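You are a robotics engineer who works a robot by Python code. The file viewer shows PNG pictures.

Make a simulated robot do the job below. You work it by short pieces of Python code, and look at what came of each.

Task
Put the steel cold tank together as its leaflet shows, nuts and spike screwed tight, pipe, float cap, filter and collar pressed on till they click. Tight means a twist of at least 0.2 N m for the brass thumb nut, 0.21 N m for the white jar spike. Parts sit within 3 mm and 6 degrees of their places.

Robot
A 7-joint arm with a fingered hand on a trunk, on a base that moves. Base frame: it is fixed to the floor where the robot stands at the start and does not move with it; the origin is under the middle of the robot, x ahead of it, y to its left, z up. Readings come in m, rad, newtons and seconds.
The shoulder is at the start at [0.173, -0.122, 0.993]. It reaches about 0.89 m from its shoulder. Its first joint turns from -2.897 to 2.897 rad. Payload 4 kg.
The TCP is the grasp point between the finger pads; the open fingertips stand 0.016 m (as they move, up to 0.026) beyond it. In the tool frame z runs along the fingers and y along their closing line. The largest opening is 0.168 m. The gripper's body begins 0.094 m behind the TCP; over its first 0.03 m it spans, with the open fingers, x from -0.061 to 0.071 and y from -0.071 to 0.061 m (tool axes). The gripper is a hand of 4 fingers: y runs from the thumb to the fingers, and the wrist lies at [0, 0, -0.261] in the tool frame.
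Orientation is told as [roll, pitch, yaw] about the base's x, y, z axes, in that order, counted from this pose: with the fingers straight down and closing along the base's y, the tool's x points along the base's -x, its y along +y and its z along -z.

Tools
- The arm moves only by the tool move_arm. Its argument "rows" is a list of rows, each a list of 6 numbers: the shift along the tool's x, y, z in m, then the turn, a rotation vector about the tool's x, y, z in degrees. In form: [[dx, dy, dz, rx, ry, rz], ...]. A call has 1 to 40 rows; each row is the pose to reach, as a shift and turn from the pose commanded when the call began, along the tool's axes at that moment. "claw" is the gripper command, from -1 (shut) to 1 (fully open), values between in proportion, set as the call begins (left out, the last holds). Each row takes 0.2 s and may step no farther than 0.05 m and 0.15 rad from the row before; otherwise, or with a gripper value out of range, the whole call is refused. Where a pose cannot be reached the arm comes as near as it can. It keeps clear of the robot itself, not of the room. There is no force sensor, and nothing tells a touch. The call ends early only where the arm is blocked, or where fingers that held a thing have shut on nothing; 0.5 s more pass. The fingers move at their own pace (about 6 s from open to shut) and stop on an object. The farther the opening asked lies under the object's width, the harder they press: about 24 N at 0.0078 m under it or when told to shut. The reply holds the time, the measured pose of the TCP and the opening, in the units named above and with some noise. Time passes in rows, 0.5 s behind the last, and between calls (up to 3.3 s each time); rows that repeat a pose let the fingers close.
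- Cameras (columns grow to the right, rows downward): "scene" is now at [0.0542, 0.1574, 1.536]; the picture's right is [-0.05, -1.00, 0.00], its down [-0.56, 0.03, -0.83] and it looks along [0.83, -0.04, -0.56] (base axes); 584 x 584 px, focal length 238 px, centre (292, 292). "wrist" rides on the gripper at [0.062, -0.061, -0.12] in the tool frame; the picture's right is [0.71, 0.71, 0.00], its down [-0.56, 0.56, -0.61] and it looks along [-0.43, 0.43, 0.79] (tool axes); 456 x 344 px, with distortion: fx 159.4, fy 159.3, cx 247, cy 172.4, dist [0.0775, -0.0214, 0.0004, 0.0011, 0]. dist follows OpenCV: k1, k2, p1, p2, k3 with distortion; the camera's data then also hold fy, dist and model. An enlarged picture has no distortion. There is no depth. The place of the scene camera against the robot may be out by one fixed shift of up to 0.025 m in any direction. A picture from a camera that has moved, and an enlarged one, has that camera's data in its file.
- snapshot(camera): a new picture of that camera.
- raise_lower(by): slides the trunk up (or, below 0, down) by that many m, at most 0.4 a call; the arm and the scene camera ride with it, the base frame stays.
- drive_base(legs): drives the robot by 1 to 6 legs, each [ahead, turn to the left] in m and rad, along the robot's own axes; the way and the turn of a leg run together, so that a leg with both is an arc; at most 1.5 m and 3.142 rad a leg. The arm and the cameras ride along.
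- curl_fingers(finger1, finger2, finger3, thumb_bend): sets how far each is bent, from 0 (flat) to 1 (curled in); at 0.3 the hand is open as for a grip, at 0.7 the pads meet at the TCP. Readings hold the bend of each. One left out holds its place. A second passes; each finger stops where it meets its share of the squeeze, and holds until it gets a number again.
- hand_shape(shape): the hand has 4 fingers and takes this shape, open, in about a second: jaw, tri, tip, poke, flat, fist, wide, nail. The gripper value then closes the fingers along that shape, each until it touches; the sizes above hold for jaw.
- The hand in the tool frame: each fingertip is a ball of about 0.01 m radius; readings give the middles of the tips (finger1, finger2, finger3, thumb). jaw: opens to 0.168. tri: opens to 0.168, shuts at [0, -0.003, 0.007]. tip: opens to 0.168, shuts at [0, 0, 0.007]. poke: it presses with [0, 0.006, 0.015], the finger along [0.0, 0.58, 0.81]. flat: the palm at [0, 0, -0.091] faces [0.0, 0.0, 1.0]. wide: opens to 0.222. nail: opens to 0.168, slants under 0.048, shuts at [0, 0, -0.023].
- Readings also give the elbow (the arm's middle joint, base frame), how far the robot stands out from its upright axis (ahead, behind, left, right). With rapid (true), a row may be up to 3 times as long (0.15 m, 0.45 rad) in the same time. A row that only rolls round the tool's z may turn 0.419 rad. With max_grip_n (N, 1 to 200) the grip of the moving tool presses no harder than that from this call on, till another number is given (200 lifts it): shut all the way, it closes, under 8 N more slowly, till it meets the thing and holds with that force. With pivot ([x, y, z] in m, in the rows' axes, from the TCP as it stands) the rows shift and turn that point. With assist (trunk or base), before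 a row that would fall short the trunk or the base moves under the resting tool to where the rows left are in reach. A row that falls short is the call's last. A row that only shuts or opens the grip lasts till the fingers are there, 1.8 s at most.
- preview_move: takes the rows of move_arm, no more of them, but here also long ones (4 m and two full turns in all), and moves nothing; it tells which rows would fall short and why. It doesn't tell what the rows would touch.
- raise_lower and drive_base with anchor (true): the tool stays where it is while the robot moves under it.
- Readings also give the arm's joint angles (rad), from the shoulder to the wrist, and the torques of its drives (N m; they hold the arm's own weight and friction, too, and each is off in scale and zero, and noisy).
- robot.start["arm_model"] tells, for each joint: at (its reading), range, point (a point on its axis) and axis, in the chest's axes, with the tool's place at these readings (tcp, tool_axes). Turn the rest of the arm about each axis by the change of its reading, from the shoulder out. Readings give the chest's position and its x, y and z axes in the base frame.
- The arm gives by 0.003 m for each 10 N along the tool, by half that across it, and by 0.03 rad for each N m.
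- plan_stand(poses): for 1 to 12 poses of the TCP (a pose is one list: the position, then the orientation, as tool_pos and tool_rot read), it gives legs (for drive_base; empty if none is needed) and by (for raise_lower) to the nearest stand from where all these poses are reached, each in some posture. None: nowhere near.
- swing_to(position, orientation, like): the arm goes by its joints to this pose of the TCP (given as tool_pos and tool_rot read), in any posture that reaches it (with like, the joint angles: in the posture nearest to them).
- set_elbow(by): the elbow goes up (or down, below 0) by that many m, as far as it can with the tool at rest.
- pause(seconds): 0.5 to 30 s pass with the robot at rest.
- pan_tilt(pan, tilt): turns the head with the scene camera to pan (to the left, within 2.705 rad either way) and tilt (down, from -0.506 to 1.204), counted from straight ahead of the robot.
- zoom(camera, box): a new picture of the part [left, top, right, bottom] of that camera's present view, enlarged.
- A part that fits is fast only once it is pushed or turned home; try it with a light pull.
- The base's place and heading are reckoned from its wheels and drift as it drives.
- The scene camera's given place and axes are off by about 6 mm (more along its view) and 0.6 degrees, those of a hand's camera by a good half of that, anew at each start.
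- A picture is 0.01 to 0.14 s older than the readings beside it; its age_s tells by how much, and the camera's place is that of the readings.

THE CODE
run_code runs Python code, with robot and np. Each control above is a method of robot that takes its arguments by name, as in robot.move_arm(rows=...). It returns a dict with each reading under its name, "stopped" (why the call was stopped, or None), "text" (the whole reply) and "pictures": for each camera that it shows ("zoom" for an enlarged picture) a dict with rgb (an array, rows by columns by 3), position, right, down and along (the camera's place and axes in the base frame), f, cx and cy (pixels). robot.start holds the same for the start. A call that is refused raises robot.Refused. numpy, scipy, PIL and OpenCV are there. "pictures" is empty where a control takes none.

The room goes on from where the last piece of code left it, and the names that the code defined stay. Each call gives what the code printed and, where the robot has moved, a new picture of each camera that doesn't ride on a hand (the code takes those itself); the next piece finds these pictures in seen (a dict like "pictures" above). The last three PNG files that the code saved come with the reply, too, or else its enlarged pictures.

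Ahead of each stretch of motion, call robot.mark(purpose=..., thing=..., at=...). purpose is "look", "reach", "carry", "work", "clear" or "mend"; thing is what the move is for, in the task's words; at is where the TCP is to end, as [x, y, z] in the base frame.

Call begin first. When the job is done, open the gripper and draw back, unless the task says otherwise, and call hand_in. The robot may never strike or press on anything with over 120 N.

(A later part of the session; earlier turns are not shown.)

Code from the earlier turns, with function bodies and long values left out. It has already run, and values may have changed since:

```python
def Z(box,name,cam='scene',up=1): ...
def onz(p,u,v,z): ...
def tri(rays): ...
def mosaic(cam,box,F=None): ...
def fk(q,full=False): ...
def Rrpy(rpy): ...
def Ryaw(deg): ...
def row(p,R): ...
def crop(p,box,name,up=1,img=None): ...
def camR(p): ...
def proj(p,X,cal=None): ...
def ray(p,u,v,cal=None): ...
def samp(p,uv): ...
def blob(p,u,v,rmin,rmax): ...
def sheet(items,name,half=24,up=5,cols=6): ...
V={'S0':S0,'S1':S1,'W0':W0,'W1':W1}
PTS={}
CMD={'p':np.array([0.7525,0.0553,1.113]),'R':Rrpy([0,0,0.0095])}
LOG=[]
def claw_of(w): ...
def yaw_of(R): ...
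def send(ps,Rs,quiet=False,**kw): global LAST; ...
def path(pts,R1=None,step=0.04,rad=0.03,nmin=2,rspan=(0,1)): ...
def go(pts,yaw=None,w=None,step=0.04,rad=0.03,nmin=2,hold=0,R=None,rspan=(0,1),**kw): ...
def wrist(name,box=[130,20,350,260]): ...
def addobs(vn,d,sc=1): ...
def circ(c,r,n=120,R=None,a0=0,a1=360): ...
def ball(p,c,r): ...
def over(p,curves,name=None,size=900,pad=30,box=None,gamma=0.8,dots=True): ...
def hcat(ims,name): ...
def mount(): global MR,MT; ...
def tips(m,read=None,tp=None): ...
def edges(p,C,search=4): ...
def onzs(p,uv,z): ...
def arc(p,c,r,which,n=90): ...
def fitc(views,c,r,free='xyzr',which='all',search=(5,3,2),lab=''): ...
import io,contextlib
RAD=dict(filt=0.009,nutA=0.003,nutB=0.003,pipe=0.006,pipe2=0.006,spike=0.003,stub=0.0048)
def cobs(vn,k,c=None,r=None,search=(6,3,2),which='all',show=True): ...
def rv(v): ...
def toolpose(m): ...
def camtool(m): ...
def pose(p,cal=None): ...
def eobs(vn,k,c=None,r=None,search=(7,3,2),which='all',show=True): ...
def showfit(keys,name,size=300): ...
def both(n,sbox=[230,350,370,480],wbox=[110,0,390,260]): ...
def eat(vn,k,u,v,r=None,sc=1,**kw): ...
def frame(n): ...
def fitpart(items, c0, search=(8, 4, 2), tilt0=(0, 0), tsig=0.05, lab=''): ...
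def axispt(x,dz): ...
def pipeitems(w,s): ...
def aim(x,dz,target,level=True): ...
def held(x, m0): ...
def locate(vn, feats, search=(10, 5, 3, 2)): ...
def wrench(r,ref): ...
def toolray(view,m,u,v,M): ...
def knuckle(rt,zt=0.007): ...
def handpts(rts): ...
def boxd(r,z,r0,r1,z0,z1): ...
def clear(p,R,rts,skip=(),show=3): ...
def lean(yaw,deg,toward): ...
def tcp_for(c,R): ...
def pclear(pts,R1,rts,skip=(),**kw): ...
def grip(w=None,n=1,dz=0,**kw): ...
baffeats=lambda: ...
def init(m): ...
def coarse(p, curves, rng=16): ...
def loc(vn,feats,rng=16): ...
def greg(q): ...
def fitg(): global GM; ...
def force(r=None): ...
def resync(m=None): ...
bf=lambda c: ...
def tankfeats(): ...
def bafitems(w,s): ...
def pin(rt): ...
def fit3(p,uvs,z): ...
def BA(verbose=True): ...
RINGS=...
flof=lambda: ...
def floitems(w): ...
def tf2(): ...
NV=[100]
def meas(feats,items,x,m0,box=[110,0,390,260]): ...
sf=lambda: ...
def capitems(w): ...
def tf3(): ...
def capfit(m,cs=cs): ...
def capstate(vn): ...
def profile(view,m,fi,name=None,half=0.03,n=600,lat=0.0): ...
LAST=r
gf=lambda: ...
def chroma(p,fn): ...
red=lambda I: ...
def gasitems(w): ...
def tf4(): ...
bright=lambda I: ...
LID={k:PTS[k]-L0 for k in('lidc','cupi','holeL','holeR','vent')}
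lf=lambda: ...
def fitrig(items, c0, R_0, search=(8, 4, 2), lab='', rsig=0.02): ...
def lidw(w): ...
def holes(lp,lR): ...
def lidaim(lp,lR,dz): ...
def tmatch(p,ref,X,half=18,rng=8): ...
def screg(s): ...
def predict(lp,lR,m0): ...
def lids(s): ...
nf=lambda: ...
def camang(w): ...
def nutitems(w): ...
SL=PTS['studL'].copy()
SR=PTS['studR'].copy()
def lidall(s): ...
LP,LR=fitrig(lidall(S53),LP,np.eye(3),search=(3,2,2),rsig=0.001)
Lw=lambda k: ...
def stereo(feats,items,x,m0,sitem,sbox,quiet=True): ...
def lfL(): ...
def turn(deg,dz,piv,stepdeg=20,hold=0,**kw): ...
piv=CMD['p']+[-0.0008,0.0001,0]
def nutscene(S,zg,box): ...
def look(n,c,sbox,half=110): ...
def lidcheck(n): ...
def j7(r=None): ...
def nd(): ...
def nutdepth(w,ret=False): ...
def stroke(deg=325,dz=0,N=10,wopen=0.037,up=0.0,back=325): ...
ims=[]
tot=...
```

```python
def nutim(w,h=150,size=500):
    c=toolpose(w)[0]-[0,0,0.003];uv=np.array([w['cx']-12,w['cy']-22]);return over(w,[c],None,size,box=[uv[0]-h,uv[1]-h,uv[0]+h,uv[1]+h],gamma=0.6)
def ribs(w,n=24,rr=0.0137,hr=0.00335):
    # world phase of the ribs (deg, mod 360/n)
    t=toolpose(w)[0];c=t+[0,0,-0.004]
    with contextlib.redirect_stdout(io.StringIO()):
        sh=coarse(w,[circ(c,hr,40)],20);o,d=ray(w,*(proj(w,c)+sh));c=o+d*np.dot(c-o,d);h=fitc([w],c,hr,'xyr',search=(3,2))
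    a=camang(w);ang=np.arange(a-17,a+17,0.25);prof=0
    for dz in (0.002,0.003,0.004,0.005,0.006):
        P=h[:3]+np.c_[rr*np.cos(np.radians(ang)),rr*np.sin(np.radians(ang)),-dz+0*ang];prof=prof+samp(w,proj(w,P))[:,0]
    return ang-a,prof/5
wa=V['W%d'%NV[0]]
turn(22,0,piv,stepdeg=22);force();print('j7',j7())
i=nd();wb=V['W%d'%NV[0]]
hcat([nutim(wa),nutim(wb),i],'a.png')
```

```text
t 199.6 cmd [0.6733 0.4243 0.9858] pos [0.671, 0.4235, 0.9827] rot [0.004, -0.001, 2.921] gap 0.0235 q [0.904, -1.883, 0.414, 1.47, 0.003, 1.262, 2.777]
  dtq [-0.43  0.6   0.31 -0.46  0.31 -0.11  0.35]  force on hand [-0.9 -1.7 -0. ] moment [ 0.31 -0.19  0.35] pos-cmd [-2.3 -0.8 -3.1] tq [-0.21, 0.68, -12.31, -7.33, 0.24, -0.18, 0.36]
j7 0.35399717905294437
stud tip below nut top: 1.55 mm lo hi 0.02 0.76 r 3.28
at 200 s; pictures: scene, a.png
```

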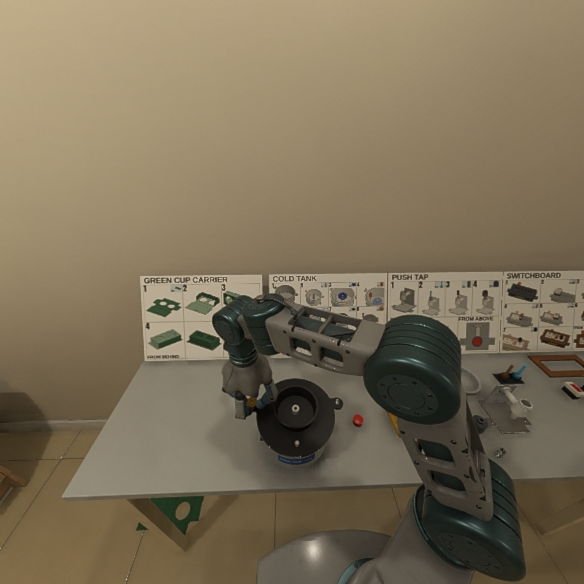

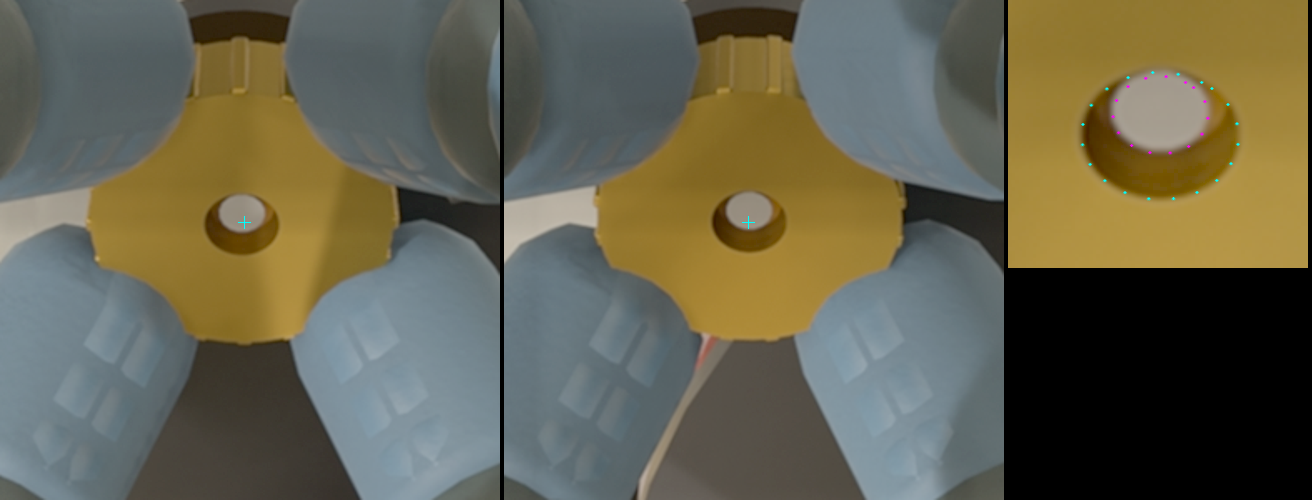

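```python
print({k:np.round(v,4) for k,v in PTS.items()});print(RAD)
for l in LOG[-34:-20]: print(l[2]['time'],l[0].round(4),l[2]['tool_rot'],l[2]['finger_gap'],l[2]['joint angles'][-1])
def pathy(pts,dyaw,step=0.04,rad=0.03,rspan=(0,1)):
    n=int(np.ceil(abs(np.radians(dyaw))/0.14/(rspan[1]-rspan[0])))+2
    ps,_=path(pts,None,step,rad,n,(0,1));n=len(ps)
    t=(np.arange(n)+.5);a,b=rspan[0]*n,rspan[1]*n;v=np.clip(np.minimum(t-a,b-t)/1.5,0,1);u=np.cumsum(v)/v.sum()
    return ps,[rv([0,0,np.radians(dyaw)*x])@CMD['R'] for x in u]
def goy(pts,dyaw,w=None,step=0.04,rad=0.03,rspan=(0,1),preview=False,**kw):
    ps,Rs=pathy(pts,dyaw,step,rad,rspan)
    if preview:
        print(len(ps),robot.preview_move(rows=[[float(v) for v in row(p,R)] for p,R in zip(ps,Rs)])['text']);return ps,Rs
    if w is not None: kw['claw']=claw_of(w)
    return send(ps,Rs,**kw)
def cyaw(): return np.degrees(np.arctan2(-CMD['R'][1,0],-CMD['R'][0,0]))
print(cyaw())
NB=PTS['nutB']
pts=[np.r_[piv[:2],1.045],[0.69,0.19,1.045],np.r_[NB[:2],0.96],np.r_[NB[:2],0.90]]
ps,Rs=goy(pts,193,rspan=(0.1,0.95),preview=True)
for p,R in list(zip(ps,Rs))[:14]: print(p.round(3),clear(p,R,0.029,skip=('studs',),show=2))
```

```text
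{'baf': array([0.5765, 0.2157, 0.8667]), 'cap': array([ 0.8627, -0.0893,  0.8644]), 'filt': array([ 0.8065, -0.0199,  0.8732]), 'flo': array([0.8683, 0.306 , 0.88  ]), 'grey': array([ 0.6533, -0.1884,  0.8898]), 'holeL': array([0.7574, 0.6824, 0.8544]), 'holeR': array([0.7559, 0.4698, 0.8544]), 'lidc': array([0.7366, 0.5762, 0.8706]), 'nutA': array([0.8097, 0.0513, 0.865 ]), 'nutB': array([ 0.7167, -0.1189,  0.865 ]), 'pipe': array([0.8686, 0.057 , 0.9131]), 'rod': array([0.6526, 0.3747, 0.9413]), 'stub': array([0.652 , 0.3174, 0.8844]), 'studL': array([0.6732, 0.4236, 0.9797]), 'studR': array([0.6715, 0.2108, 0.9797]), 'vent': array([0.6635, 0.5768, 0.8649]), 'wash': array([ 0.7864, -0.1385,  0.8548]), 'pipe2': array([0.8627, 0.0283, 0.9131]), 'spike': array([ 0.8633, -0.0282,  0.9004]), 'rim': array([0.652 , 0.3174, 0.9618]), 'pipe3': array([0.8631, 0.029 , 0.9137]), 'gout': array([0.8162, 0.1811, 0.8588]), 'flob': array([0.8683, 0.306 , 0.8801]), 'shL': array([0.6732, 0.4236, 0.9631]), 'shR': array([0.6715, 0.2108, 0.963 ]), 'earL': array([0.7574, 0.6824, 0.8544]), 'earR': array([0.7559, 0.4698, 0.8544]), 'cupi': array([0.7366, 0.5762, 0.8846]), 'plate': array([0.7366, 0.5762, 0.8544])}
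{'filt': np.float64(0.009009098618234238), 'nutA': np.float64(0.0032021583297805697), 'nutB': np.float64(0.003130218040745458), 'pipe': np.float64(0.0060529685988993205), 'pipe2': np.float64(0.006098286888106543), 'spike': np.float64(0.0030286515538333197), 'stub': np.float64(0.004815746075744095), 'rim': np.float64(0.081975191146716), 'pipe3': 0.006, 'baf': np.float64(0.00945264850857661), 'rod': np.float64(0.0020494755460606392), 'gout': np.float64(0.0919633725829779), 'flob': np.float64(0.011880281151857075), 'shL': np.float64(0.0078069999080976156), 'shR': np.float64(0.007750933619754182), 'studL': np.float64(0.0019883025617168314), 'lidc': np.float64(0.004891713814846496), 'holeL': np.float64(0.00388029931619065), 'earL': np.float64(0.015048918110908003), 'earR': np.float64(0.01502961514130055), 'cupi': np.float64(0.04899052667967628), 'plate': np.float64(0.0950925630934626)}
134.4 [0.8102 0.0515 0.8678] [-0.002, 0.001, 0.262] 0.0342 -1.824
136.0 [0.8105 0.0521 0.8675] [-0.002, 0.001, 0.262] 0.0248 -1.822
140.0 [0.6732 0.4243 1.    ] [-0.001, -0.002, 2.13] 0.0248 -2.69
141.0 [0.6739 0.4238 0.998 ] [-0.001, -0.002, 2.128] 0.0248 -2.698
142.1 [0.6741 0.4242 0.994 ] [-0.001, -0.002, 2.128] 0.0248 -2.698
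142.8 [0.6741 0.4242 0.991 ] [-0.001, -0.002, 2.128] 0.0248 -2.698
143.5 [0.6741 0.4242 0.988 ] [-0.001, -0.002, 2.128] 0.0248 -2.697
144.4 [0.6741 0.4242 0.985 ] [-0.001, -0.002, 2.128] 0.0248 -2.697
146.3 [0.6728 0.4236 0.985 ] [-0.003, -0.001, 0.033] 0.0249 -0.609
149.0 [0.674  0.4247 0.9844] [0.0, 0.003, 2.865] 0.025 2.827
149.7 [0.674  0.4247 0.9868] [0.0, 0.003, 2.865] 0.029 2.827
153.3 [0.6741 0.4243 0.9868] [0.0, -0.001, 2.255] 0.0297 -2.815
154.4 [0.6741 0.4243 0.9868] [0.001, -0.002, 2.25] 0.0253 -2.812
158.5 [0.674  0.4247 0.9858] [0.004, 0.002, 2.861] 0.0256 2.838
166.99999999999997
31 would fall short: row 27 (row 27: joint 7 at its end (1 is at the shoulder); short by 0.003 m and 0.89 rad; another posture of the arm reaches the last pose; with assist the robot looks for a place from which the rows are in reach)
fingertips at the last pose, as now bent (base frame): [[0.695, -0.119, 0.894], [0.715, -0.098, 0.894], [0.735, -0.119, 0.894], [0.715, -0.139, 0.894]]
[0.673 0.424 0.99 ] {'cup': 5.0, 'lid': 7.8}
[0.673 0.424 1.004] {'cup': 12.5, 'cuplow': 21.5}
[0.673 0.423 1.027] {'cup': 24.4, 'cuplow': 35.6}
[0.674 0.408 1.043] {'cup': 31.4, 'cuplow': 44.4}
[0.676 0.385 1.045] {'cup': 32.4, 'cuplow': 45.0}
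[0.678 0.362 1.045] {'cup': 32.4, 'cuplow': 45.0}
[0.679 0.339 1.045] {'cup': 32.3, 'cuplow': 45.2}
[0.681 0.316 1.045] {'cup': 32.2, 'cuplow': 45.0}
[0.683 0.294 1.045] {'cup': 32.5, 'cuplow': 45.4}
[0.684 0.271 1.045] {'cup': 33.6, 'cuplow': 46.5}
[0.686 0.248 1.045] {'cup': 32.2, 'cuplow': 45.0}
[0.688 0.225 1.045] {'cup': 37.3, 'cuplow': 49.9}
[0.689 0.202 1.044] {'studR': 49.8, 'cup': 52.9}
[0.691 0.179 1.041] {'studR': 49.0, 'lugR': 62.4}
at 200 s; pictures: scene
```

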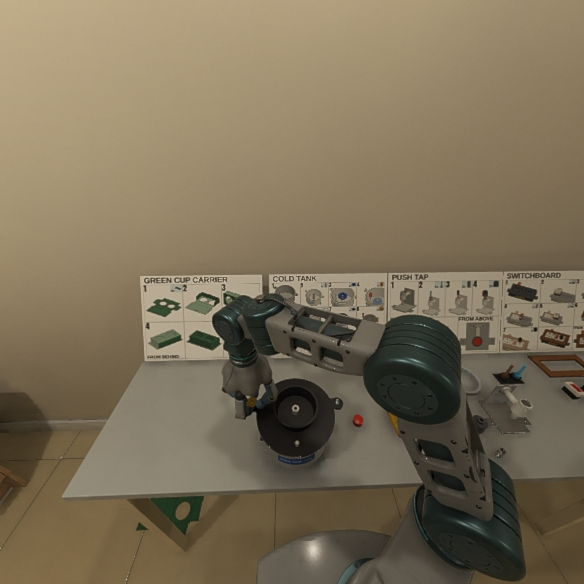

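```python
def prev(ps,Rs):
    rows=np.array([row(p,R) for p,R in zip(ps,Rs)]);rows[:,5]=np.degrees(np.unwrap(np.radians(rows[:,5])))
    print(len(ps),robot.preview_move(rows=rows.tolist())['text'])
prev(ps,Rs)
for l in LOG[-38:-32]: print(l[2]['time'],l[0].round(4),l[2]['tool_rot'],l[2]['finger_gap'],l[2]['joint angles'][-1])
```

```text
31 every row is in reach
fingertips at the last pose, as now bent (base frame): [[0.695, -0.119, 0.894], [0.715, -0.098, 0.894], [0.735, -0.119, 0.894], [0.715, -0.139, 0.894]]
126.5 [0.6514 0.3182 0.9864] [0.01, -0.001, -2.033] 0.0928 1.312
127.8 [0.6514 0.3182 0.9874] [0.01, -0.003, -2.031] 0.1157 1.314
128.6 [0.6514 0.3182 1.025 ] [0.01, -0.001, -2.031] 0.1158 1.311
132.9 [0.8102 0.0523 0.895 ] [-0.002, 0.001, 0.264] 0.0388 -1.822
134.4 [0.8102 0.0515 0.8678] [-0.002, 0.001, 0.262] 0.0342 -1.824
136.0 [0.8105 0.0521 0.8675] [-0.002, 0.001, 0.262] 0.0248 -1.822
at 200 s; pictures: scene
```

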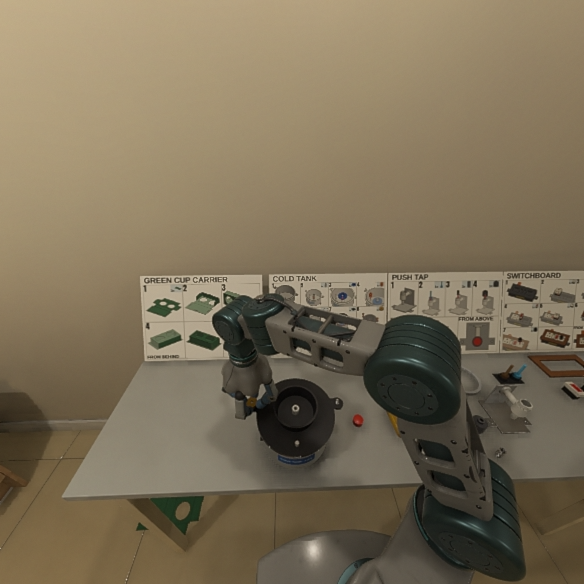

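```python
robot.mark(purpose="clear",thing="brass thumb nut (left)",at=[0.6733,0.4243,0.9858])
grip(0.038,1,0,max_grip_n=200)
robot.mark(purpose="reach",thing="second brass thumb nut",at=[float(NB[0]),float(NB[1]),0.868])
pts=[np.r_[piv[:2],1.04],[0.69,0.19,1.04],np.r_[NB[:2]+[0.0005,0.0005],0.96],np.r_[NB[:2]+[0.0005,0.0005],0.895]]
goy(pts,193,rspan=(0.08,0.95))
w,s=look(62,NB,[300,310,490,450])
```

```text
t 200.9 cmd [0.6733 0.4243 0.9858] pos [0.671, 0.4232, 0.983] rot [0.003, 0.0, 2.913] gap 0.0384 q [0.904, -1.881, 0.414, 1.468, 0.002, 1.264, 2.787]
t 207.4 cmd [ 0.7172 -0.1184  0.895 ] pos [0.7158, -0.1181, 0.896] rot [0.0, 0.003, 0.001] gap 0.0379 q [1.607, -1.215, 0.496, 1.669, 0.0, 0.977, -1.955]
scene shift [[0.33, 0.09]]
tool [ 0.7163 -0.1191  0.8959]
at 207 s; pictures: scene, fit.png
```

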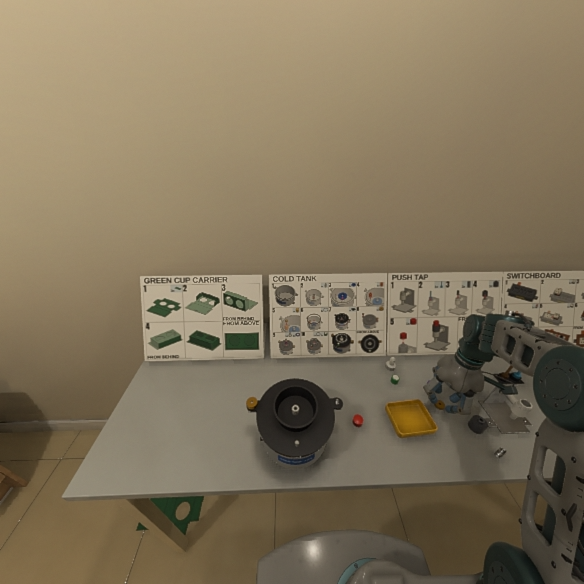

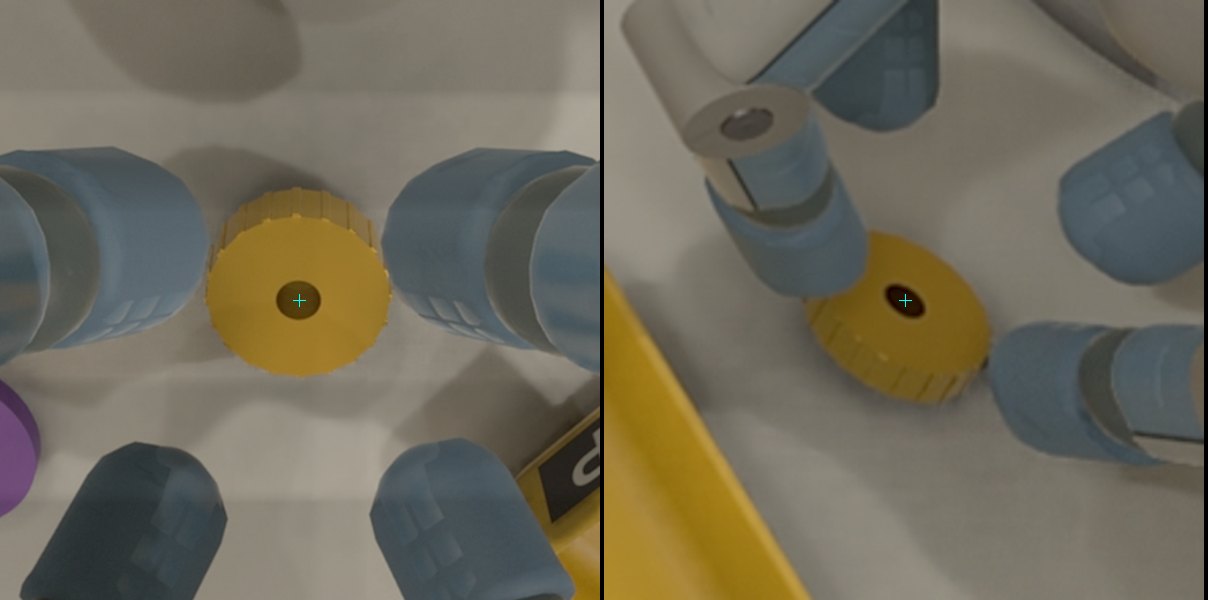

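```python
go(np.r_[CMD['p'][:2]+[0.0003,0.0001],0.8672],step=0.012)
grip(None,1);force();print()
w,s=both(63,sbox=[220,350,370,480]);screg(s);init(w);print(toolpose(w)[0])
LP2,LR2=fitrig([it for it in lidall(s) if it[1] is not LID['holeL']],LP,LR)
c=toolpose(w)[0]+[0,0,-0.003]
sh=coarse(w,[circ(c,0.00335,40)],20);o,d=ray(w,*(proj(w,c)+sh));c=o+d*np.dot(c-o,d)
xn=fitpart(nutitems(w),c);print('in hand',(xn[:3]-toolpose(w)[0])*1000)
hcat([nutim(w),over(s,[circ(np.r_[SL[:2],0.9676],0.0135,40),circ(np.r_[SL[:2],0.9813],0.0135,40)],None,500,pad=40,gamma=0.6)],'a.png')
```

```text
t 208.6 cmd [ 0.7175 -0.1183  0.8672] pos [0.7159, -0.1191, 0.867] rot [0.0, 0.001, 0.001] gap 0.0379 q [1.634, -1.246, 0.559, 1.67, 0.0, 0.913, -1.95]
t 210.1 cmd [ 0.7175 -0.1183  0.8672] pos [0.7158, -0.119, 0.8666] rot [0.0, 0.003, 0.001] gap 0.0234 q [1.635, -1.246, 0.559, 1.67, 0.0, 0.913, -1.95]
  dtq [-0.04  0.2   0.26 -0.06  0.04  0.06 -0.01]  force on hand [-0.2  0.4  0.3] moment [-0.06 -0.13 -0.01] pos-cmd [-1.7 -0.7 -0.6] tq [0.18, 0.28, -12.97, -6.15, -0.03, -0.01, 0.0]

scene shift [[-0.15, 0.05], [-0.12, -0.01], [0.06, -0.06], [0.35, 0.54]]
[ 0.71654908 -0.11875154  0.86652406]
 pos [651.33 316.57 967.51] rot deg [-0.02 -0.02  0.01] [(50, 0.02), (50, 0.01), (50, 0.02), (50, 0.01)]
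 pos [ 717.12 -118.52  864.2 ] tilt deg [0.21 3.13] [(60, 0.02), (51, 0.07), (56, 0.11), (60, 0.06), (60, 0.18)]
in hand [ 0.56952613  0.2307417  -2.32025678]
at 210 s; pictures: scene, fit.png, a.png
```

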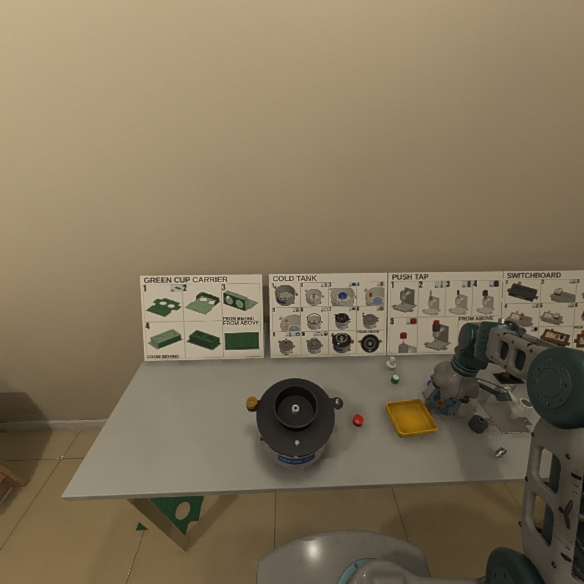

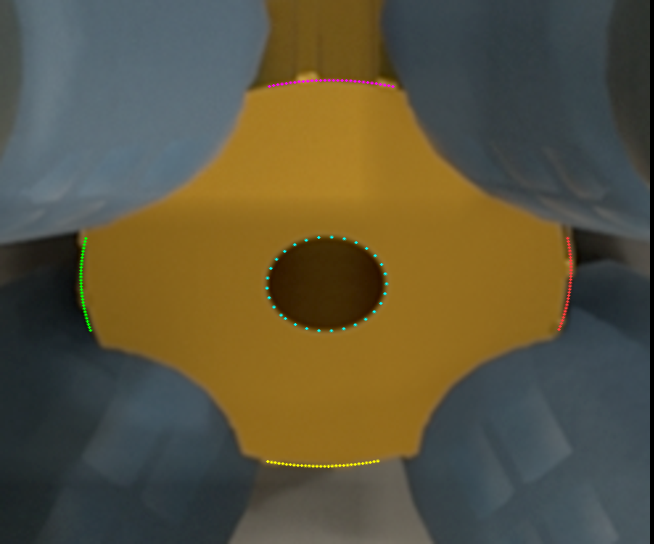

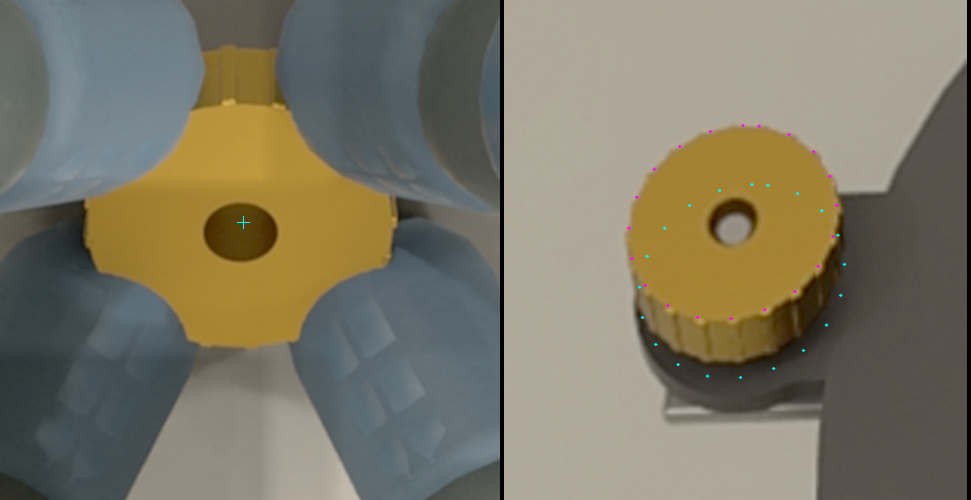

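```python
for k in ('S53','S60','S61','S63'):
    v=V[k];print(k)
    try:
        h=fitc([v],SR.copy(),0.002,'xyr',search=(2,2),lab='studR')
        fitc([v],Lw('lidc'),RAD['lidc'],'xy',search=(4,2),lab='boss')
        fitc([v],Lw('vent'),0.004,'xyr',search=(3,2),lab='vent')
    except Exception as e: print(e)
h=fitc([s],np.r_[SL[:2],0.9813],0.00335,'xyr',search=(4,2),lab='nutA')
ims=[]
for k in ('S53','S63'):
    v=V[k];uv=proj(v,SR);ims.append(over(v,[circ(SR,0.002,20),circ(Lw('holeR'),0.015,40)],None,500,box=[uv[0]-50,uv[1]-40,uv[0]+50,uv[1]+60],gamma=0.6))
hcat(ims,'a.png')
```

```text
S53
studR [671.49 210.87 979.72   2.04] mad 0.09 [90]
boss [652.16 317.36 983.81   4.89] mad 0.03 [90]
vent [578.63 318.09 978.     3.95] mad 0.08 [90]
S60
studR [671.44 210.91 979.72   2.03] mad 0.09 [88]
boss [652.13 317.4  983.81   4.89] mad 0.01 [90]
vent [578.73 318.06 978.     4.02] mad 0.08 [89]
S61
studR [671.47 210.95 979.72   2.04] mad 0.01 [89]
boss [652.13 317.43 983.81   4.89] mad 0.02 [90]
vent [578.71 318.04 978.     4.02] mad 0.09 [89]
S63
studR [671.45 210.89 979.72   2.03] mad 0.09 [89]
boss [651.28 316.58 983.81   4.89] mad 0.02 [90]
vent [577.88 317.2  978.     3.99] mad 0.09 [90]
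nutA [673.19 423.61 981.3    3.17] mad 0.02 [90]
at 210 s; pictures: a.png
```

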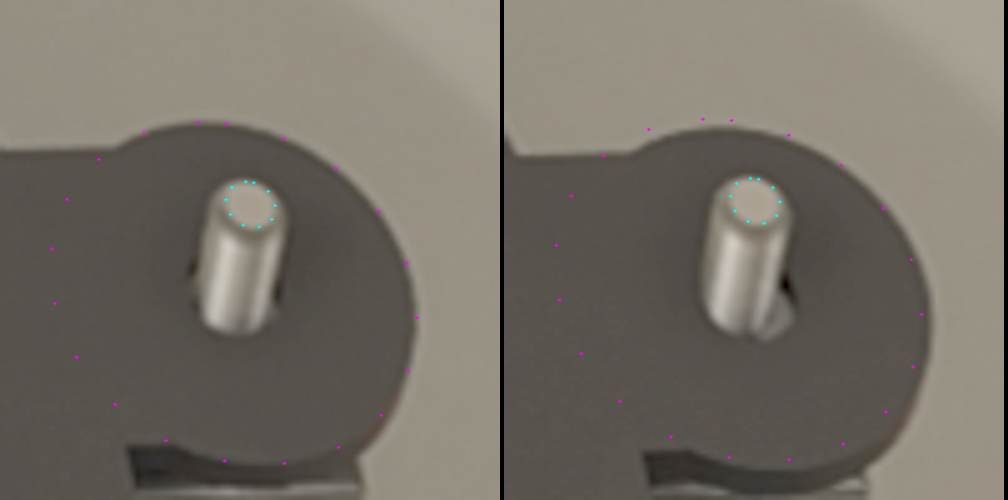

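```python
LP,LR=LP2,LR2
print(Lw('lidc'),RINGS.keys())
for k in ('lid','cup','cuplow','boss'):
    t=list(RINGS[k]);t[0]=LP[:2].copy();RINGS[k]=tuple(t)
m0=w
robot.mark(purpose="carry",thing="second brass thumb nut",at=[0.6715,0.2112,0.9875])
T=np.r_[SR[:2]+[0.0003,0.0004],1.0]
pts=[np.r_[CMD['p'][:2],0.94],[0.68,0.13,1.025],np.r_[T[:2],1.025],T]
pclear(pts,Ryaw(100),0.022,skip=('studR',),rspan=(0.1,0.9))
go(pts,yaw=100,rspan=(0.1,0.9))
w,s=both(64,sbox=[220,350,370,480]);screg(s);init(w);print(toolpose(w)[0])
uv=proj(s,SR)
hcat([over(w,[circ(Lw('lidc'),RAD['lidc'],30),circ(Lw('cupi'),RAD['cupi'],72),circ(Lw('holeR'),0.015,36),circ(Lw('vent'),0.004,20),circ(LP,RAD['plate'],72),circ(SR,0.002,20)],None,900,box=[0,0,w['rgb'].shape[1],w['rgb'].shape[0]],gamma=0.6),over(s,[SR],None,600,box=[uv[0]-100,uv[1]-100,uv[0]+100,uv[1]+100],gamma=0.6)],'a.png')
```

```text
[0.65132113 0.31658164 0.98374264] dict_keys(['wall', 'flange', 'lugL', 'lugR', 'studL', 'studR', 'gasket', 'lid', 'cup', 'cuplow', 'boss'])
min clearance (('cup', 13.9), 38) of 39
t 214.2 cmd [0.6718 0.2112 1.    ] pos [0.6705, 0.2103, 0.9991] rot [0.003, 0.003, 1.747] gap 0.0223 q [1.36, -1.874, 0.106, 1.833, 0.009, 1.204, -2.8]
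scene shift [[-0.08, -0.0], [-0.05, -0.06], [0.14, -0.1], [1.01, 0.67]]
[0.67122087 0.21000678 0.99977443]
at 214 s; pictures: scene, a.png
```

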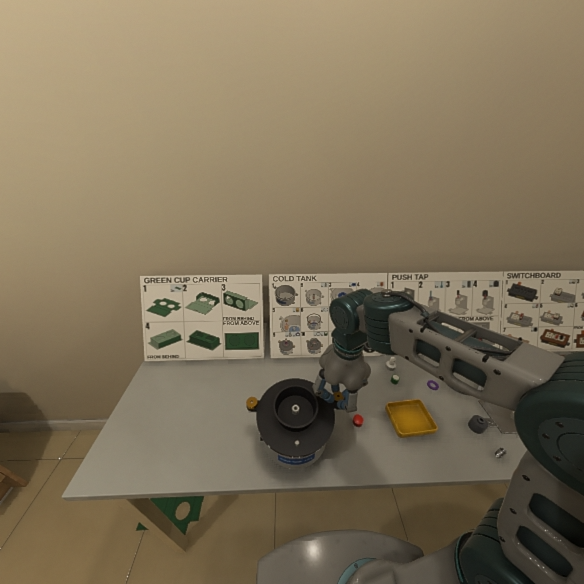

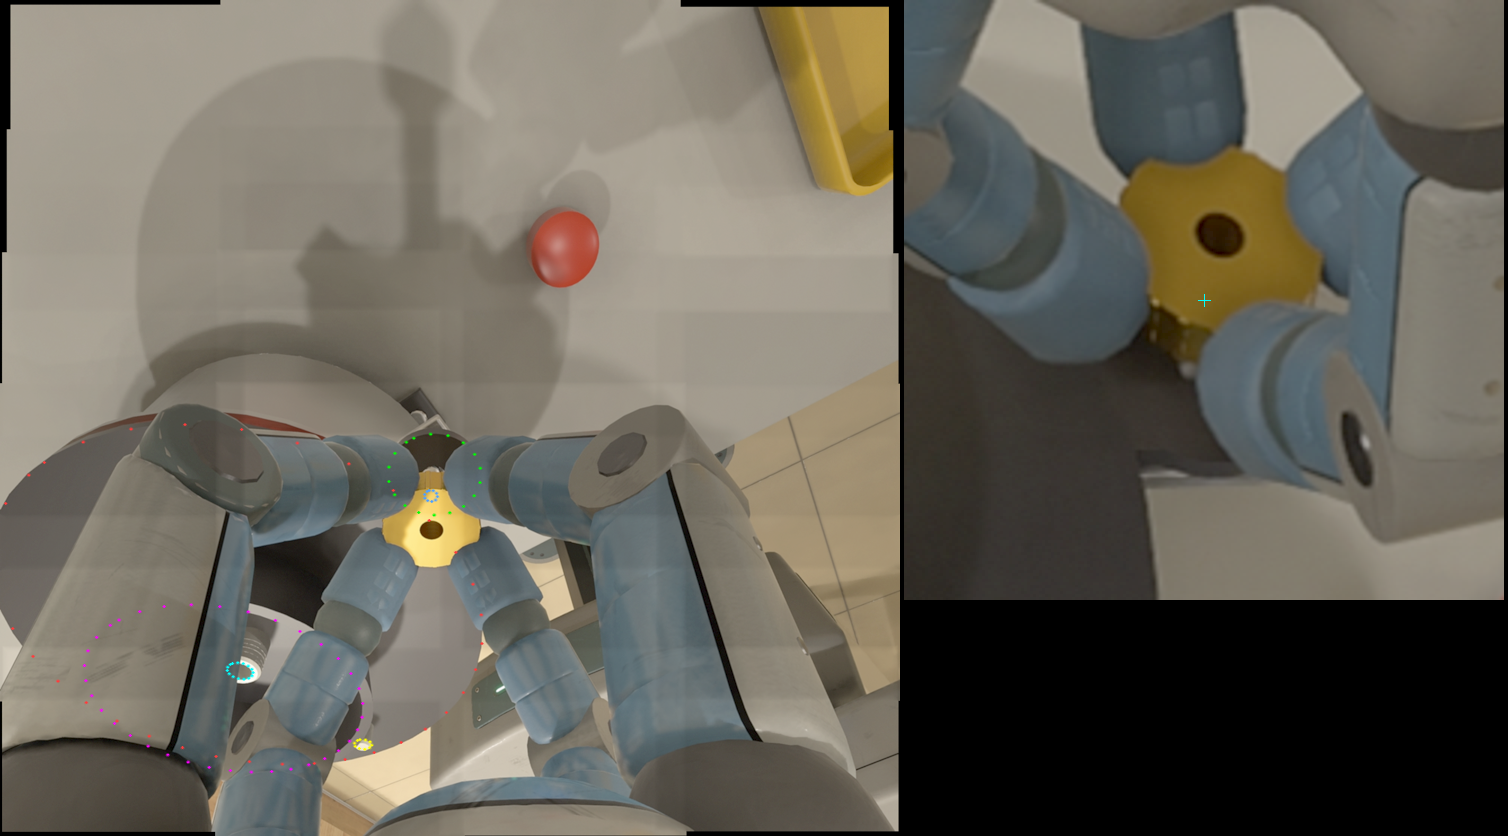

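```python
LID['vent']=LR.T@(np.array([0.57788,0.3172,0.978])-LP)
def lfR(): return [(Lw('vent'),0.004,'all'),(Lw('holeR'),0.015,(300,350)),(Lw('cupi'),RAD['cupi'],(280,305)),(LP,RAD['plate'],(195,240))]
xb,w,s=stereo(lfR(),nutitems,np.r_[xn[:3],0,0],m0,(0,0.0032),[220,350,370,480])
print('offset to stud',(xb[:2]-SR[:2])*1000)
```

```text
W122 d [-1.03 -1.27 -0.76 -0.22 -0.71  0.26] [(46, 0.27), (60, 0.01), (45, 0.05), (59, 0.07)]
 pos [670.18 210.89 996.01] tilt deg [-1.76 -0.42] [(60, 0.05), (55, 0.03), (60, 0.08), (60, 0.05), (60, 0.08)]
 [670.93 210.7  996.01   3.2 ] mad 0.07 [90]
  scene minus wrist [ 0.75 -0.19] in hand [-0.54  0.92 -3.23]
offset to stud [-1.27388228  0.04858766]
at 214 s; pictures: fit.png
```

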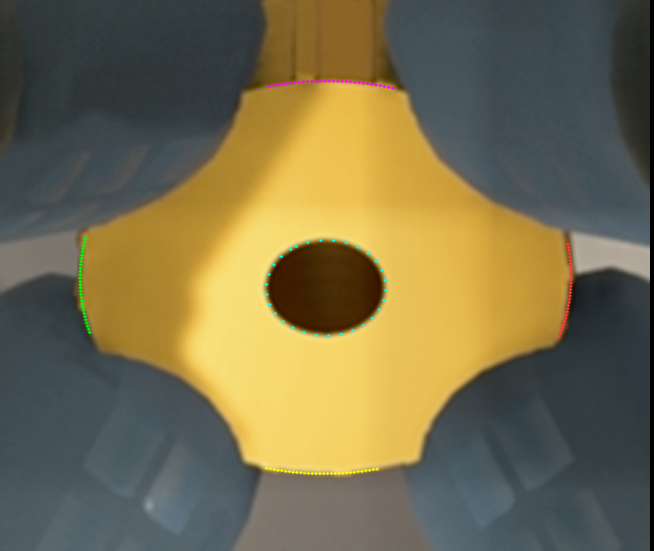

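```python
T=CMD['p']+[0.0007,0.0002,0]
go([np.r_[T[:2],0.998],np.r_[T[:2],0.994]],step=0.003,rad=0.001);F=force()
xb,w,s=stereo(lfR(),nutitems,np.r_[xn[:3],0,0],m0,(0,0.0032),[220,350,370,480])
print('offset to stud',(xb[:2]-SR[:2])*1000)
```

```text
t 215.2 cmd [0.6725 0.2114 0.994 ] pos [0.6718, 0.2102, 0.9926] rot [0.003, 0.003, 1.745] gap 0.0223 q [1.36, -1.874, 0.113, 1.845, 0.007, 1.185, -2.798]
  dtq [ 0.27 -0.09  0.01 -0.22 -0.08 -0.1  -0.02]  force on hand [-0.1 -0.  -0. ] moment [-0.15  0.01 -0.02] pos-cmd [-0.7 -1.2 -1.4] tq [0.49, -0.01, -9.23, -6.99, -0.15, -0.17, -0.01]
W123 d [-1.48 -1.15 -0.34 -0.05 -1.4   0.12] [(40, 0.29), (60, 0.0), (45, 0.01), (59, 0.07)]
 pos [670.44 211.2  990.43] tilt deg [-1.83 -0.53] [(60, 0.05), (55, 0.03), (60, 0.08), (60, 0.05), (60, 0.08)]
 [671.2  211.   990.43   3.2 ] mad 0.00 [90]
  scene minus wrist [ 0.76 -0.21] in hand [-0.54  0.91 -3.23]
offset to stud [-1.01714303  0.36273929]
at 215 s; pictures: scene, fit.png
```

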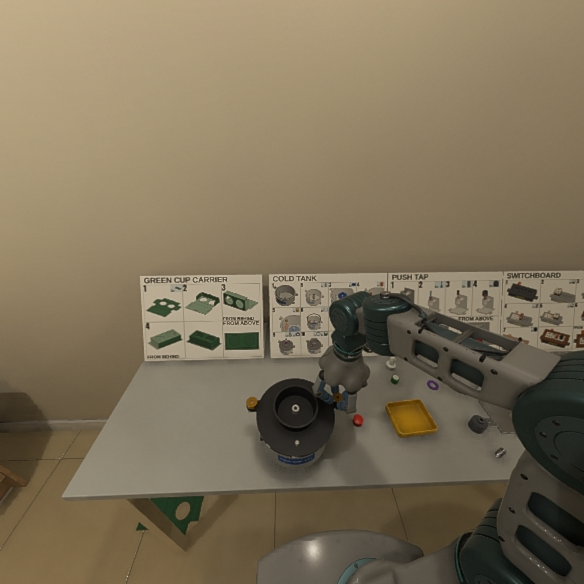

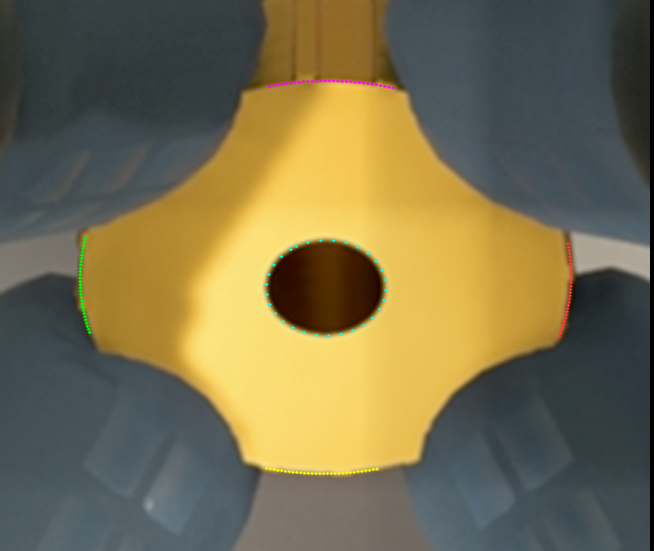

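```python
go(CMD['p']+[0.0003,-0.0001,-0.0078],step=0.003);F=force()
hcat([nd()],'a.png')
```

```text
t 216.3 cmd [0.6728 0.2113 0.9862] pos [0.6708, 0.2114, 0.9885] rot [0.003, 0.003, 1.745] gap 0.0226 q [1.36, -1.874, 0.122, 1.855, 0.007, 1.166, -2.798]
  dtq [-1.51 -0.78  1.76  0.96 -0.31 -0.68  0.02]  force on hand [-1.2 -3.5  6.1] moment [0.19 0.05 0.03] pos-cmd [-2.   0.1  2.3] tq [-1.29, -0.7, -7.55, -5.77, -0.38, -0.75, 0.03]
stud tip below nut top: 5.80 mm lo hi 0.00 0.14 r 3.29
at 216 s; pictures: scene, a.png
```

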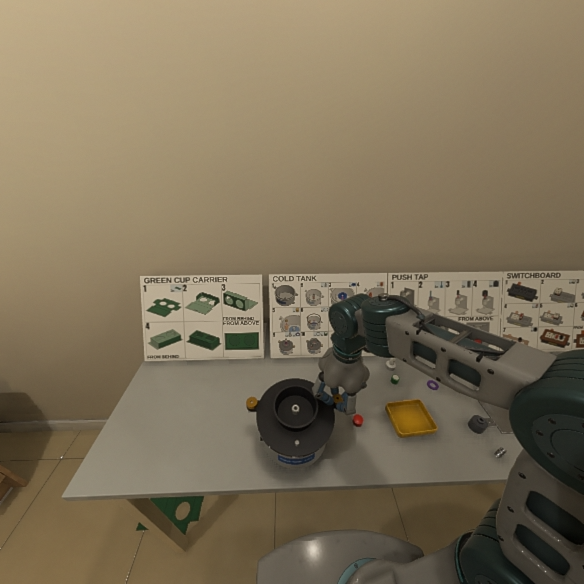

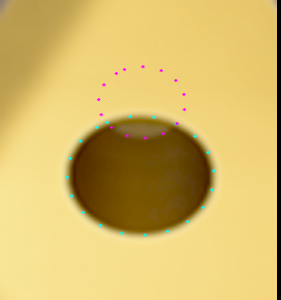

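```python
def turn(deg,dz,piv,stepdeg=20,hold=0,start=None,**kw):
    n=max(2,int(np.ceil(abs(deg)/stepdeg))+1);t=np.arange(n)+.5;v=np.minimum(1,np.minimum(t,n-t)/1.0);u=np.cumsum(v)/v.sum()
    p0=CMD['p'] if start is None else np.asarray(start)
    ps=[];Rs=[];a=np.r_[(p0-piv)[:2],0];base=p0-a
    for x_ in u:
        ps.append(base+rv([0,0,-np.radians(deg*x_)])@a+[0,0,dz*x_]);Rs.append(CMD['R']@rv([0,0,np.radians(deg*x_)]))
    return send(ps+ps[-1:]*hold,Rs+Rs[-1:]*hold,**kw)
pivL=piv.copy()
piv=CMD['p']+[-0.0003,0.0001,0]
robot.mark(purpose="work",thing="brass thumb nut (right)",at=[float(piv[0]),float(piv[1]),0.986])
turn(323,-0.0006,piv,stepdeg=20,start=CMD['p']+[-0.0002,-0.0004,0]);force()
hcat([nd()],'a.png')
```

```text
t 220.3 cmd [0.6728 0.2111 0.9856] pos [0.6709, 0.2105, 0.9859] rot [-0.002, 0.003, 2.391] gap 0.0226 q [1.62, -2.084, 0.265, 1.672, 0.002, 1.203, 2.798]
  dtq [ 0.17 -0.31  1.01  0.29 -0.2  -0.3   0.03]  force on hand [-0.3 -0.9  2.8] moment [-0.24  0.02  0.03] pos-cmd [-1.9 -0.6  0.3] tq [0.39, -0.23, -9.97, -6.51, -0.27, -0.37, 0.04]
stud tip below nut top: 4.95 mm lo hi 0.00 0.28 r 3.29
at 220 s; pictures: scene, a.png
```

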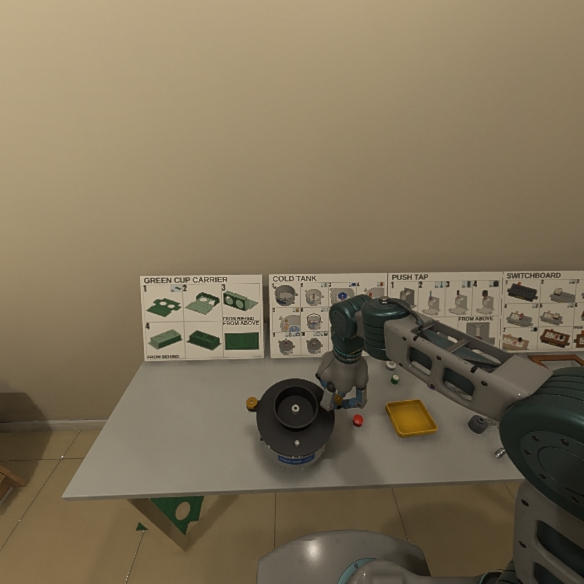

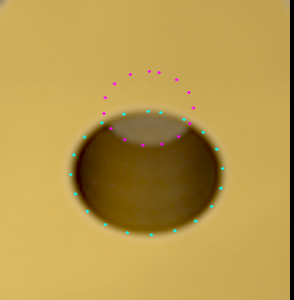

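```python
def stroke(z,deg=325,dz=0,N=10,wopen=0.036,back=325):
    send([np.r_[piv[:2],z]],[CMD['R']],claw=claw_of(wopen),quiet=True)
    turn(-back,0,piv,stepdeg=23,quiet=True)
    if LAST['stopped']: return False
    grip(None,1,0,max_grip_n=N,quiet=True)
    r=turn(deg,dz,piv,stepdeg=22);force();return not r['stopped']
ims=[]
for z,dz in ((0.9872,-0.0008),(0.9866,-0.0006),(0.9862,-0.0003)):
    if not stroke(z,dz=dz): break
    ims.append(nd())
    if abs(j7())>0.15: break
hcat(ims,'a.png')
```

```text
t 229.9 cmd [0.6725 0.2114 0.9864] pos [0.6713, 0.2114, 0.9865] rot [0.0, 0.003, 2.385] gap 0.0236 q [1.571, -2.053, 0.237, 1.714, 0.009, 1.189, 2.81]
  dtq [ 0.61  0.22 -0.59 -0.64  0.2  -0.07 -0.03]  force on hand [-0.6  1.1 -1.6] moment [-0.02  0.06 -0.02] pos-cmd [-1.2 -0.   0.1] tq [0.83, 0.3, -11.24, -7.42, 0.13, -0.14, -0.02]
stud tip below nut top: 4.10 mm lo hi 0.01 0.74 r 3.33
t 240.1 cmd [0.6725 0.2114 0.986 ] pos [0.6705, 0.2106, 0.9863] rot [0.006, 0.001, 2.389] gap 0.0233 q [1.588, -2.061, 0.253, 1.693, 0.005, 1.201, 2.801]
  dtq [-0.44  0.99 -0.83 -1.9   0.14 -0.52 -0.02]  force on hand [-3.9 -0.3 -2.9] moment [ 0.03 -0.42 -0.02] pos-cmd [-2.  -0.8  0.3] tq [-0.22, 1.07, -11.66, -8.68, 0.07, -0.59, -0.01]
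stud tip below nut top: 2.85 mm lo hi 0.01 0.80 r 3.31
t 250.2 cmd [0.6725 0.2114 0.9859] pos [0.6705, 0.2114, 0.9848] rot [0.002, 0.003, 2.39] gap 0.0223 q [1.552, -2.037, 0.227, 1.728, 0.01, 1.185, 2.806]
  dtq [-0.23  0.42 -1.45 -1.51  0.03 -0.34 -0.03]  force on hand [-1.7 -0.2 -3.7] moment [-0.04 -0.12 -0.03] pos-cmd [-2.  -0.  -1.1] tq [-0.01, 0.5, -11.98, -8.29, -0.04, -0.41, -0.02]
stud tip below nut top: 1.85 mm lo hi 0.01 0.82 r 3.32
at 250 s; pictures: scene, a.png
```

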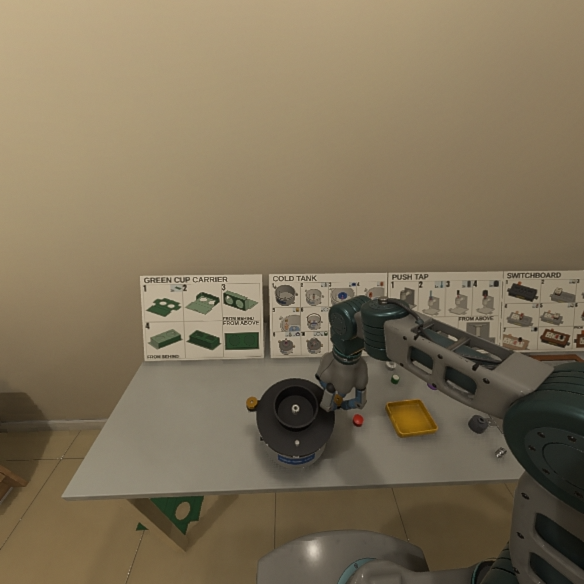

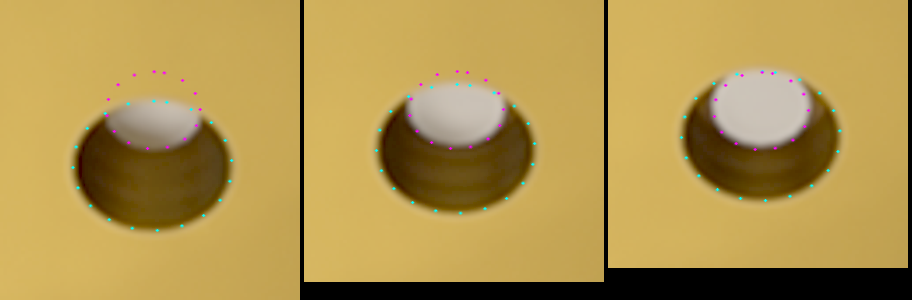

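```python
stroke(0.9857,deg=85,back=300);tot=85;print('j7',j7())
while j7()<0.13 and tot<280 and not LAST['stopped']:
    turn(35,0,piv,stepdeg=35);tot+=35;force();print(tot,'j7',j7())
i=nd();hcat([nutim(V['W%d'%NV[0]]),i],'a.png')
```

```text
t 257.2 cmd [0.6725 0.2114 0.9857] pos [0.6708, 0.2112, 0.985] rot [-0.002, -0.001, -0.145] gap 0.0233 q [1.267, -1.794, 0.07, 1.93, 0.007, 1.143, -0.895]
  dtq [-1.25 -0.28 -0.74 -1.75 -0.43 -0.35  0.03]  force on hand [-1.4 -3.2 -3.2] moment [ 0.06 -0.37  0.03] pos-cmd [-1.7 -0.2 -0.7] tq [-1.03, -0.2, -9.4, -8.44, -0.5, -0.42, 0.04]
j7 0.03399044178162273
t 258.2 cmd [0.6725 0.2114 0.9857] pos [0.6704, 0.2114, 0.985] rot [-0.002, -0.002, -0.757] gap 0.0228 q [1.365, -1.883, 0.124, 1.864, 0.01, 1.154, -0.295]
  dtq [-1.06 -0.62 -0.61 -1.86 -0.29 -0.59  0.04]  force on hand [-2.  -3.3 -2.4] moment [ 0.15 -0.22  0.05] pos-cmd [-2.1 -0.  -0.7] tq [-0.84, -0.54, -9.92, -8.57, -0.35, -0.66, 0.05]
120 j7 0.04399133346500641
t 259.1 cmd [0.6725 0.2114 0.9857] pos [0.6709, 0.2115, 0.9842] rot [-0.003, -0.001, -1.366] gap 0.0223 q [1.374, -1.883, 0.133, 1.854, -0.003, 1.157, 0.318]
  dtq [-0.85  0.05 -1.32 -2.79 -0.37 -1.17  0.02]  force on hand [-3.8 -3.2 -3.4] moment [-0.29 -0.28  0.02] pos-cmd [-1.6  0.1 -1.5] tq [-0.63, 0.13, -10.73, -9.5, -0.45, -1.24, 0.03]
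155 j7 0.02399101385850491
t 259.9 cmd [0.6725 0.2114 0.9857] pos [0.6707, 0.2116, 0.9841] rot [0.001, -0.005, -1.968] gap 0.0231 q [1.454, -1.958, 0.178, 1.798, 0.01, 1.169, 0.902]
  dtq [ 0.21  0.26 -1.07 -1.68  0.23 -1.    0.12]  force on hand [-3.1 -0.7 -1.7] moment [-0.14  0.14  0.12] pos-cmd [-1.8  0.2 -1.6] tq [0.43, 0.34, -11.01, -8.41, 0.17, -1.07, 0.13]
190 j7 0.12399332172318461
t 260.8 cmd [0.6725 0.2114 0.9857] pos [0.6704, 0.2122, 0.9845] rot [0.005, -0.001, -2.583] gap 0.0234 q [1.468, -1.972, 0.185, 1.787, 0.014, 1.171, 1.515]
  dtq [ 0.61  0.72 -1.36 -1.64  0.39 -0.81  0.15]  force on hand [-2.9  0.5 -2.6] moment [-0.2   0.12  0.15] pos-cmd [-2.1  0.8 -1.2] tq [0.83, 0.8, -11.39, -8.38, 0.33, -0.88, 0.16]
225 j7 0.15399783005520234
stud tip below nut top: 1.70 mm lo hi 0.01 0.77 r 3.28
at 261 s; pictures: scene, a.png
```

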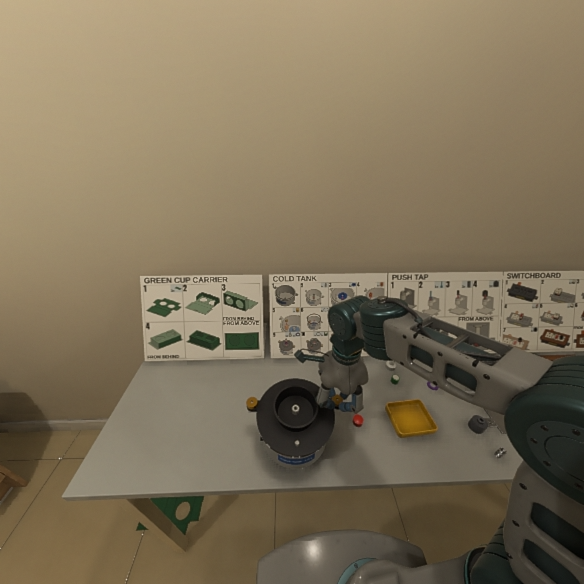

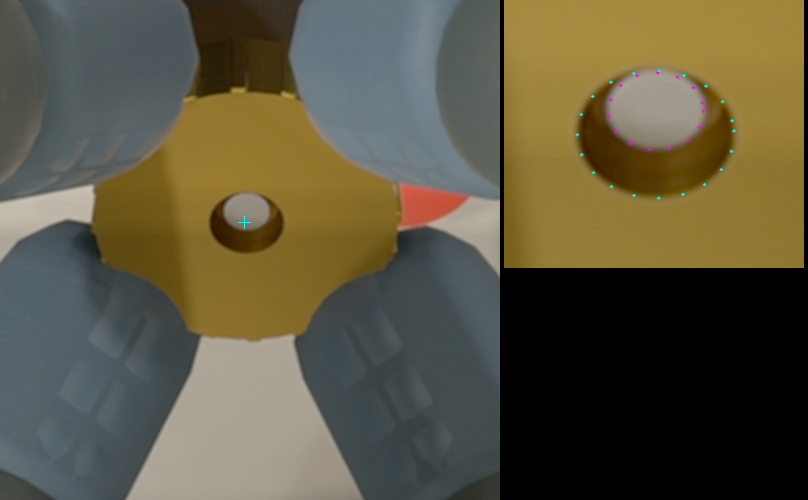

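```python
grip(None,1,0,max_grip_n=200);force();print('j7',j7())
i=nd();wa=V['W%d'%NV[0]]
turn(22,0,piv,stepdeg=22);force();print('j7',j7())
i=nd();wb=V['W%d'%NV[0]]
hcat([nutim(wa),nutim(wb),i],'a.png')
```

```text
t 261.5 cmd [0.6725 0.2114 0.9857] pos [0.6705, 0.2122, 0.9842] rot [0.005, -0.001, -2.583] gap 0.0229 q [1.468, -1.972, 0.187, 1.787, 0.012, 1.169, 1.515]
  dtq [ 0.08  0.9  -1.16 -2.03  0.34 -0.68  0.13]  force on hand [-3.7 -0.1 -3.2] moment [-0.03 -0.2   0.13] pos-cmd [-2.   0.8 -1.5] tq [0.3, 0.98, -11.21, -8.77, 0.28, -0.75, 0.14]
j7 0.1339971550878475
stud tip below nut top: 1.65 mm lo hi 0.00 0.78 r 3.29
t 263.2 cmd [0.6725 0.2114 0.9857] pos [0.6706, 0.2122, 0.9843] rot [-0.002, -0.002, -2.959] gap 0.0229 q [1.48, -1.972, 0.194, 1.777, -0.005, 1.175, 1.897]
  dtq [ 0.34  0.49 -1.74 -1.89  0.32 -0.16  0.31]  force on hand [-1.2 -0.1 -5.2] moment [-0.01 -0.13  0.31] pos-cmd [-1.9  0.8 -1.4] tq [0.56, 0.57, -11.87, -8.63, 0.24, -0.23, 0.32]
j7 0.3139920728693833
stud tip below nut top: 1.55 mm lo hi 0.00 0.80 r 3.27
at 263 s; pictures: scene, a.png
```

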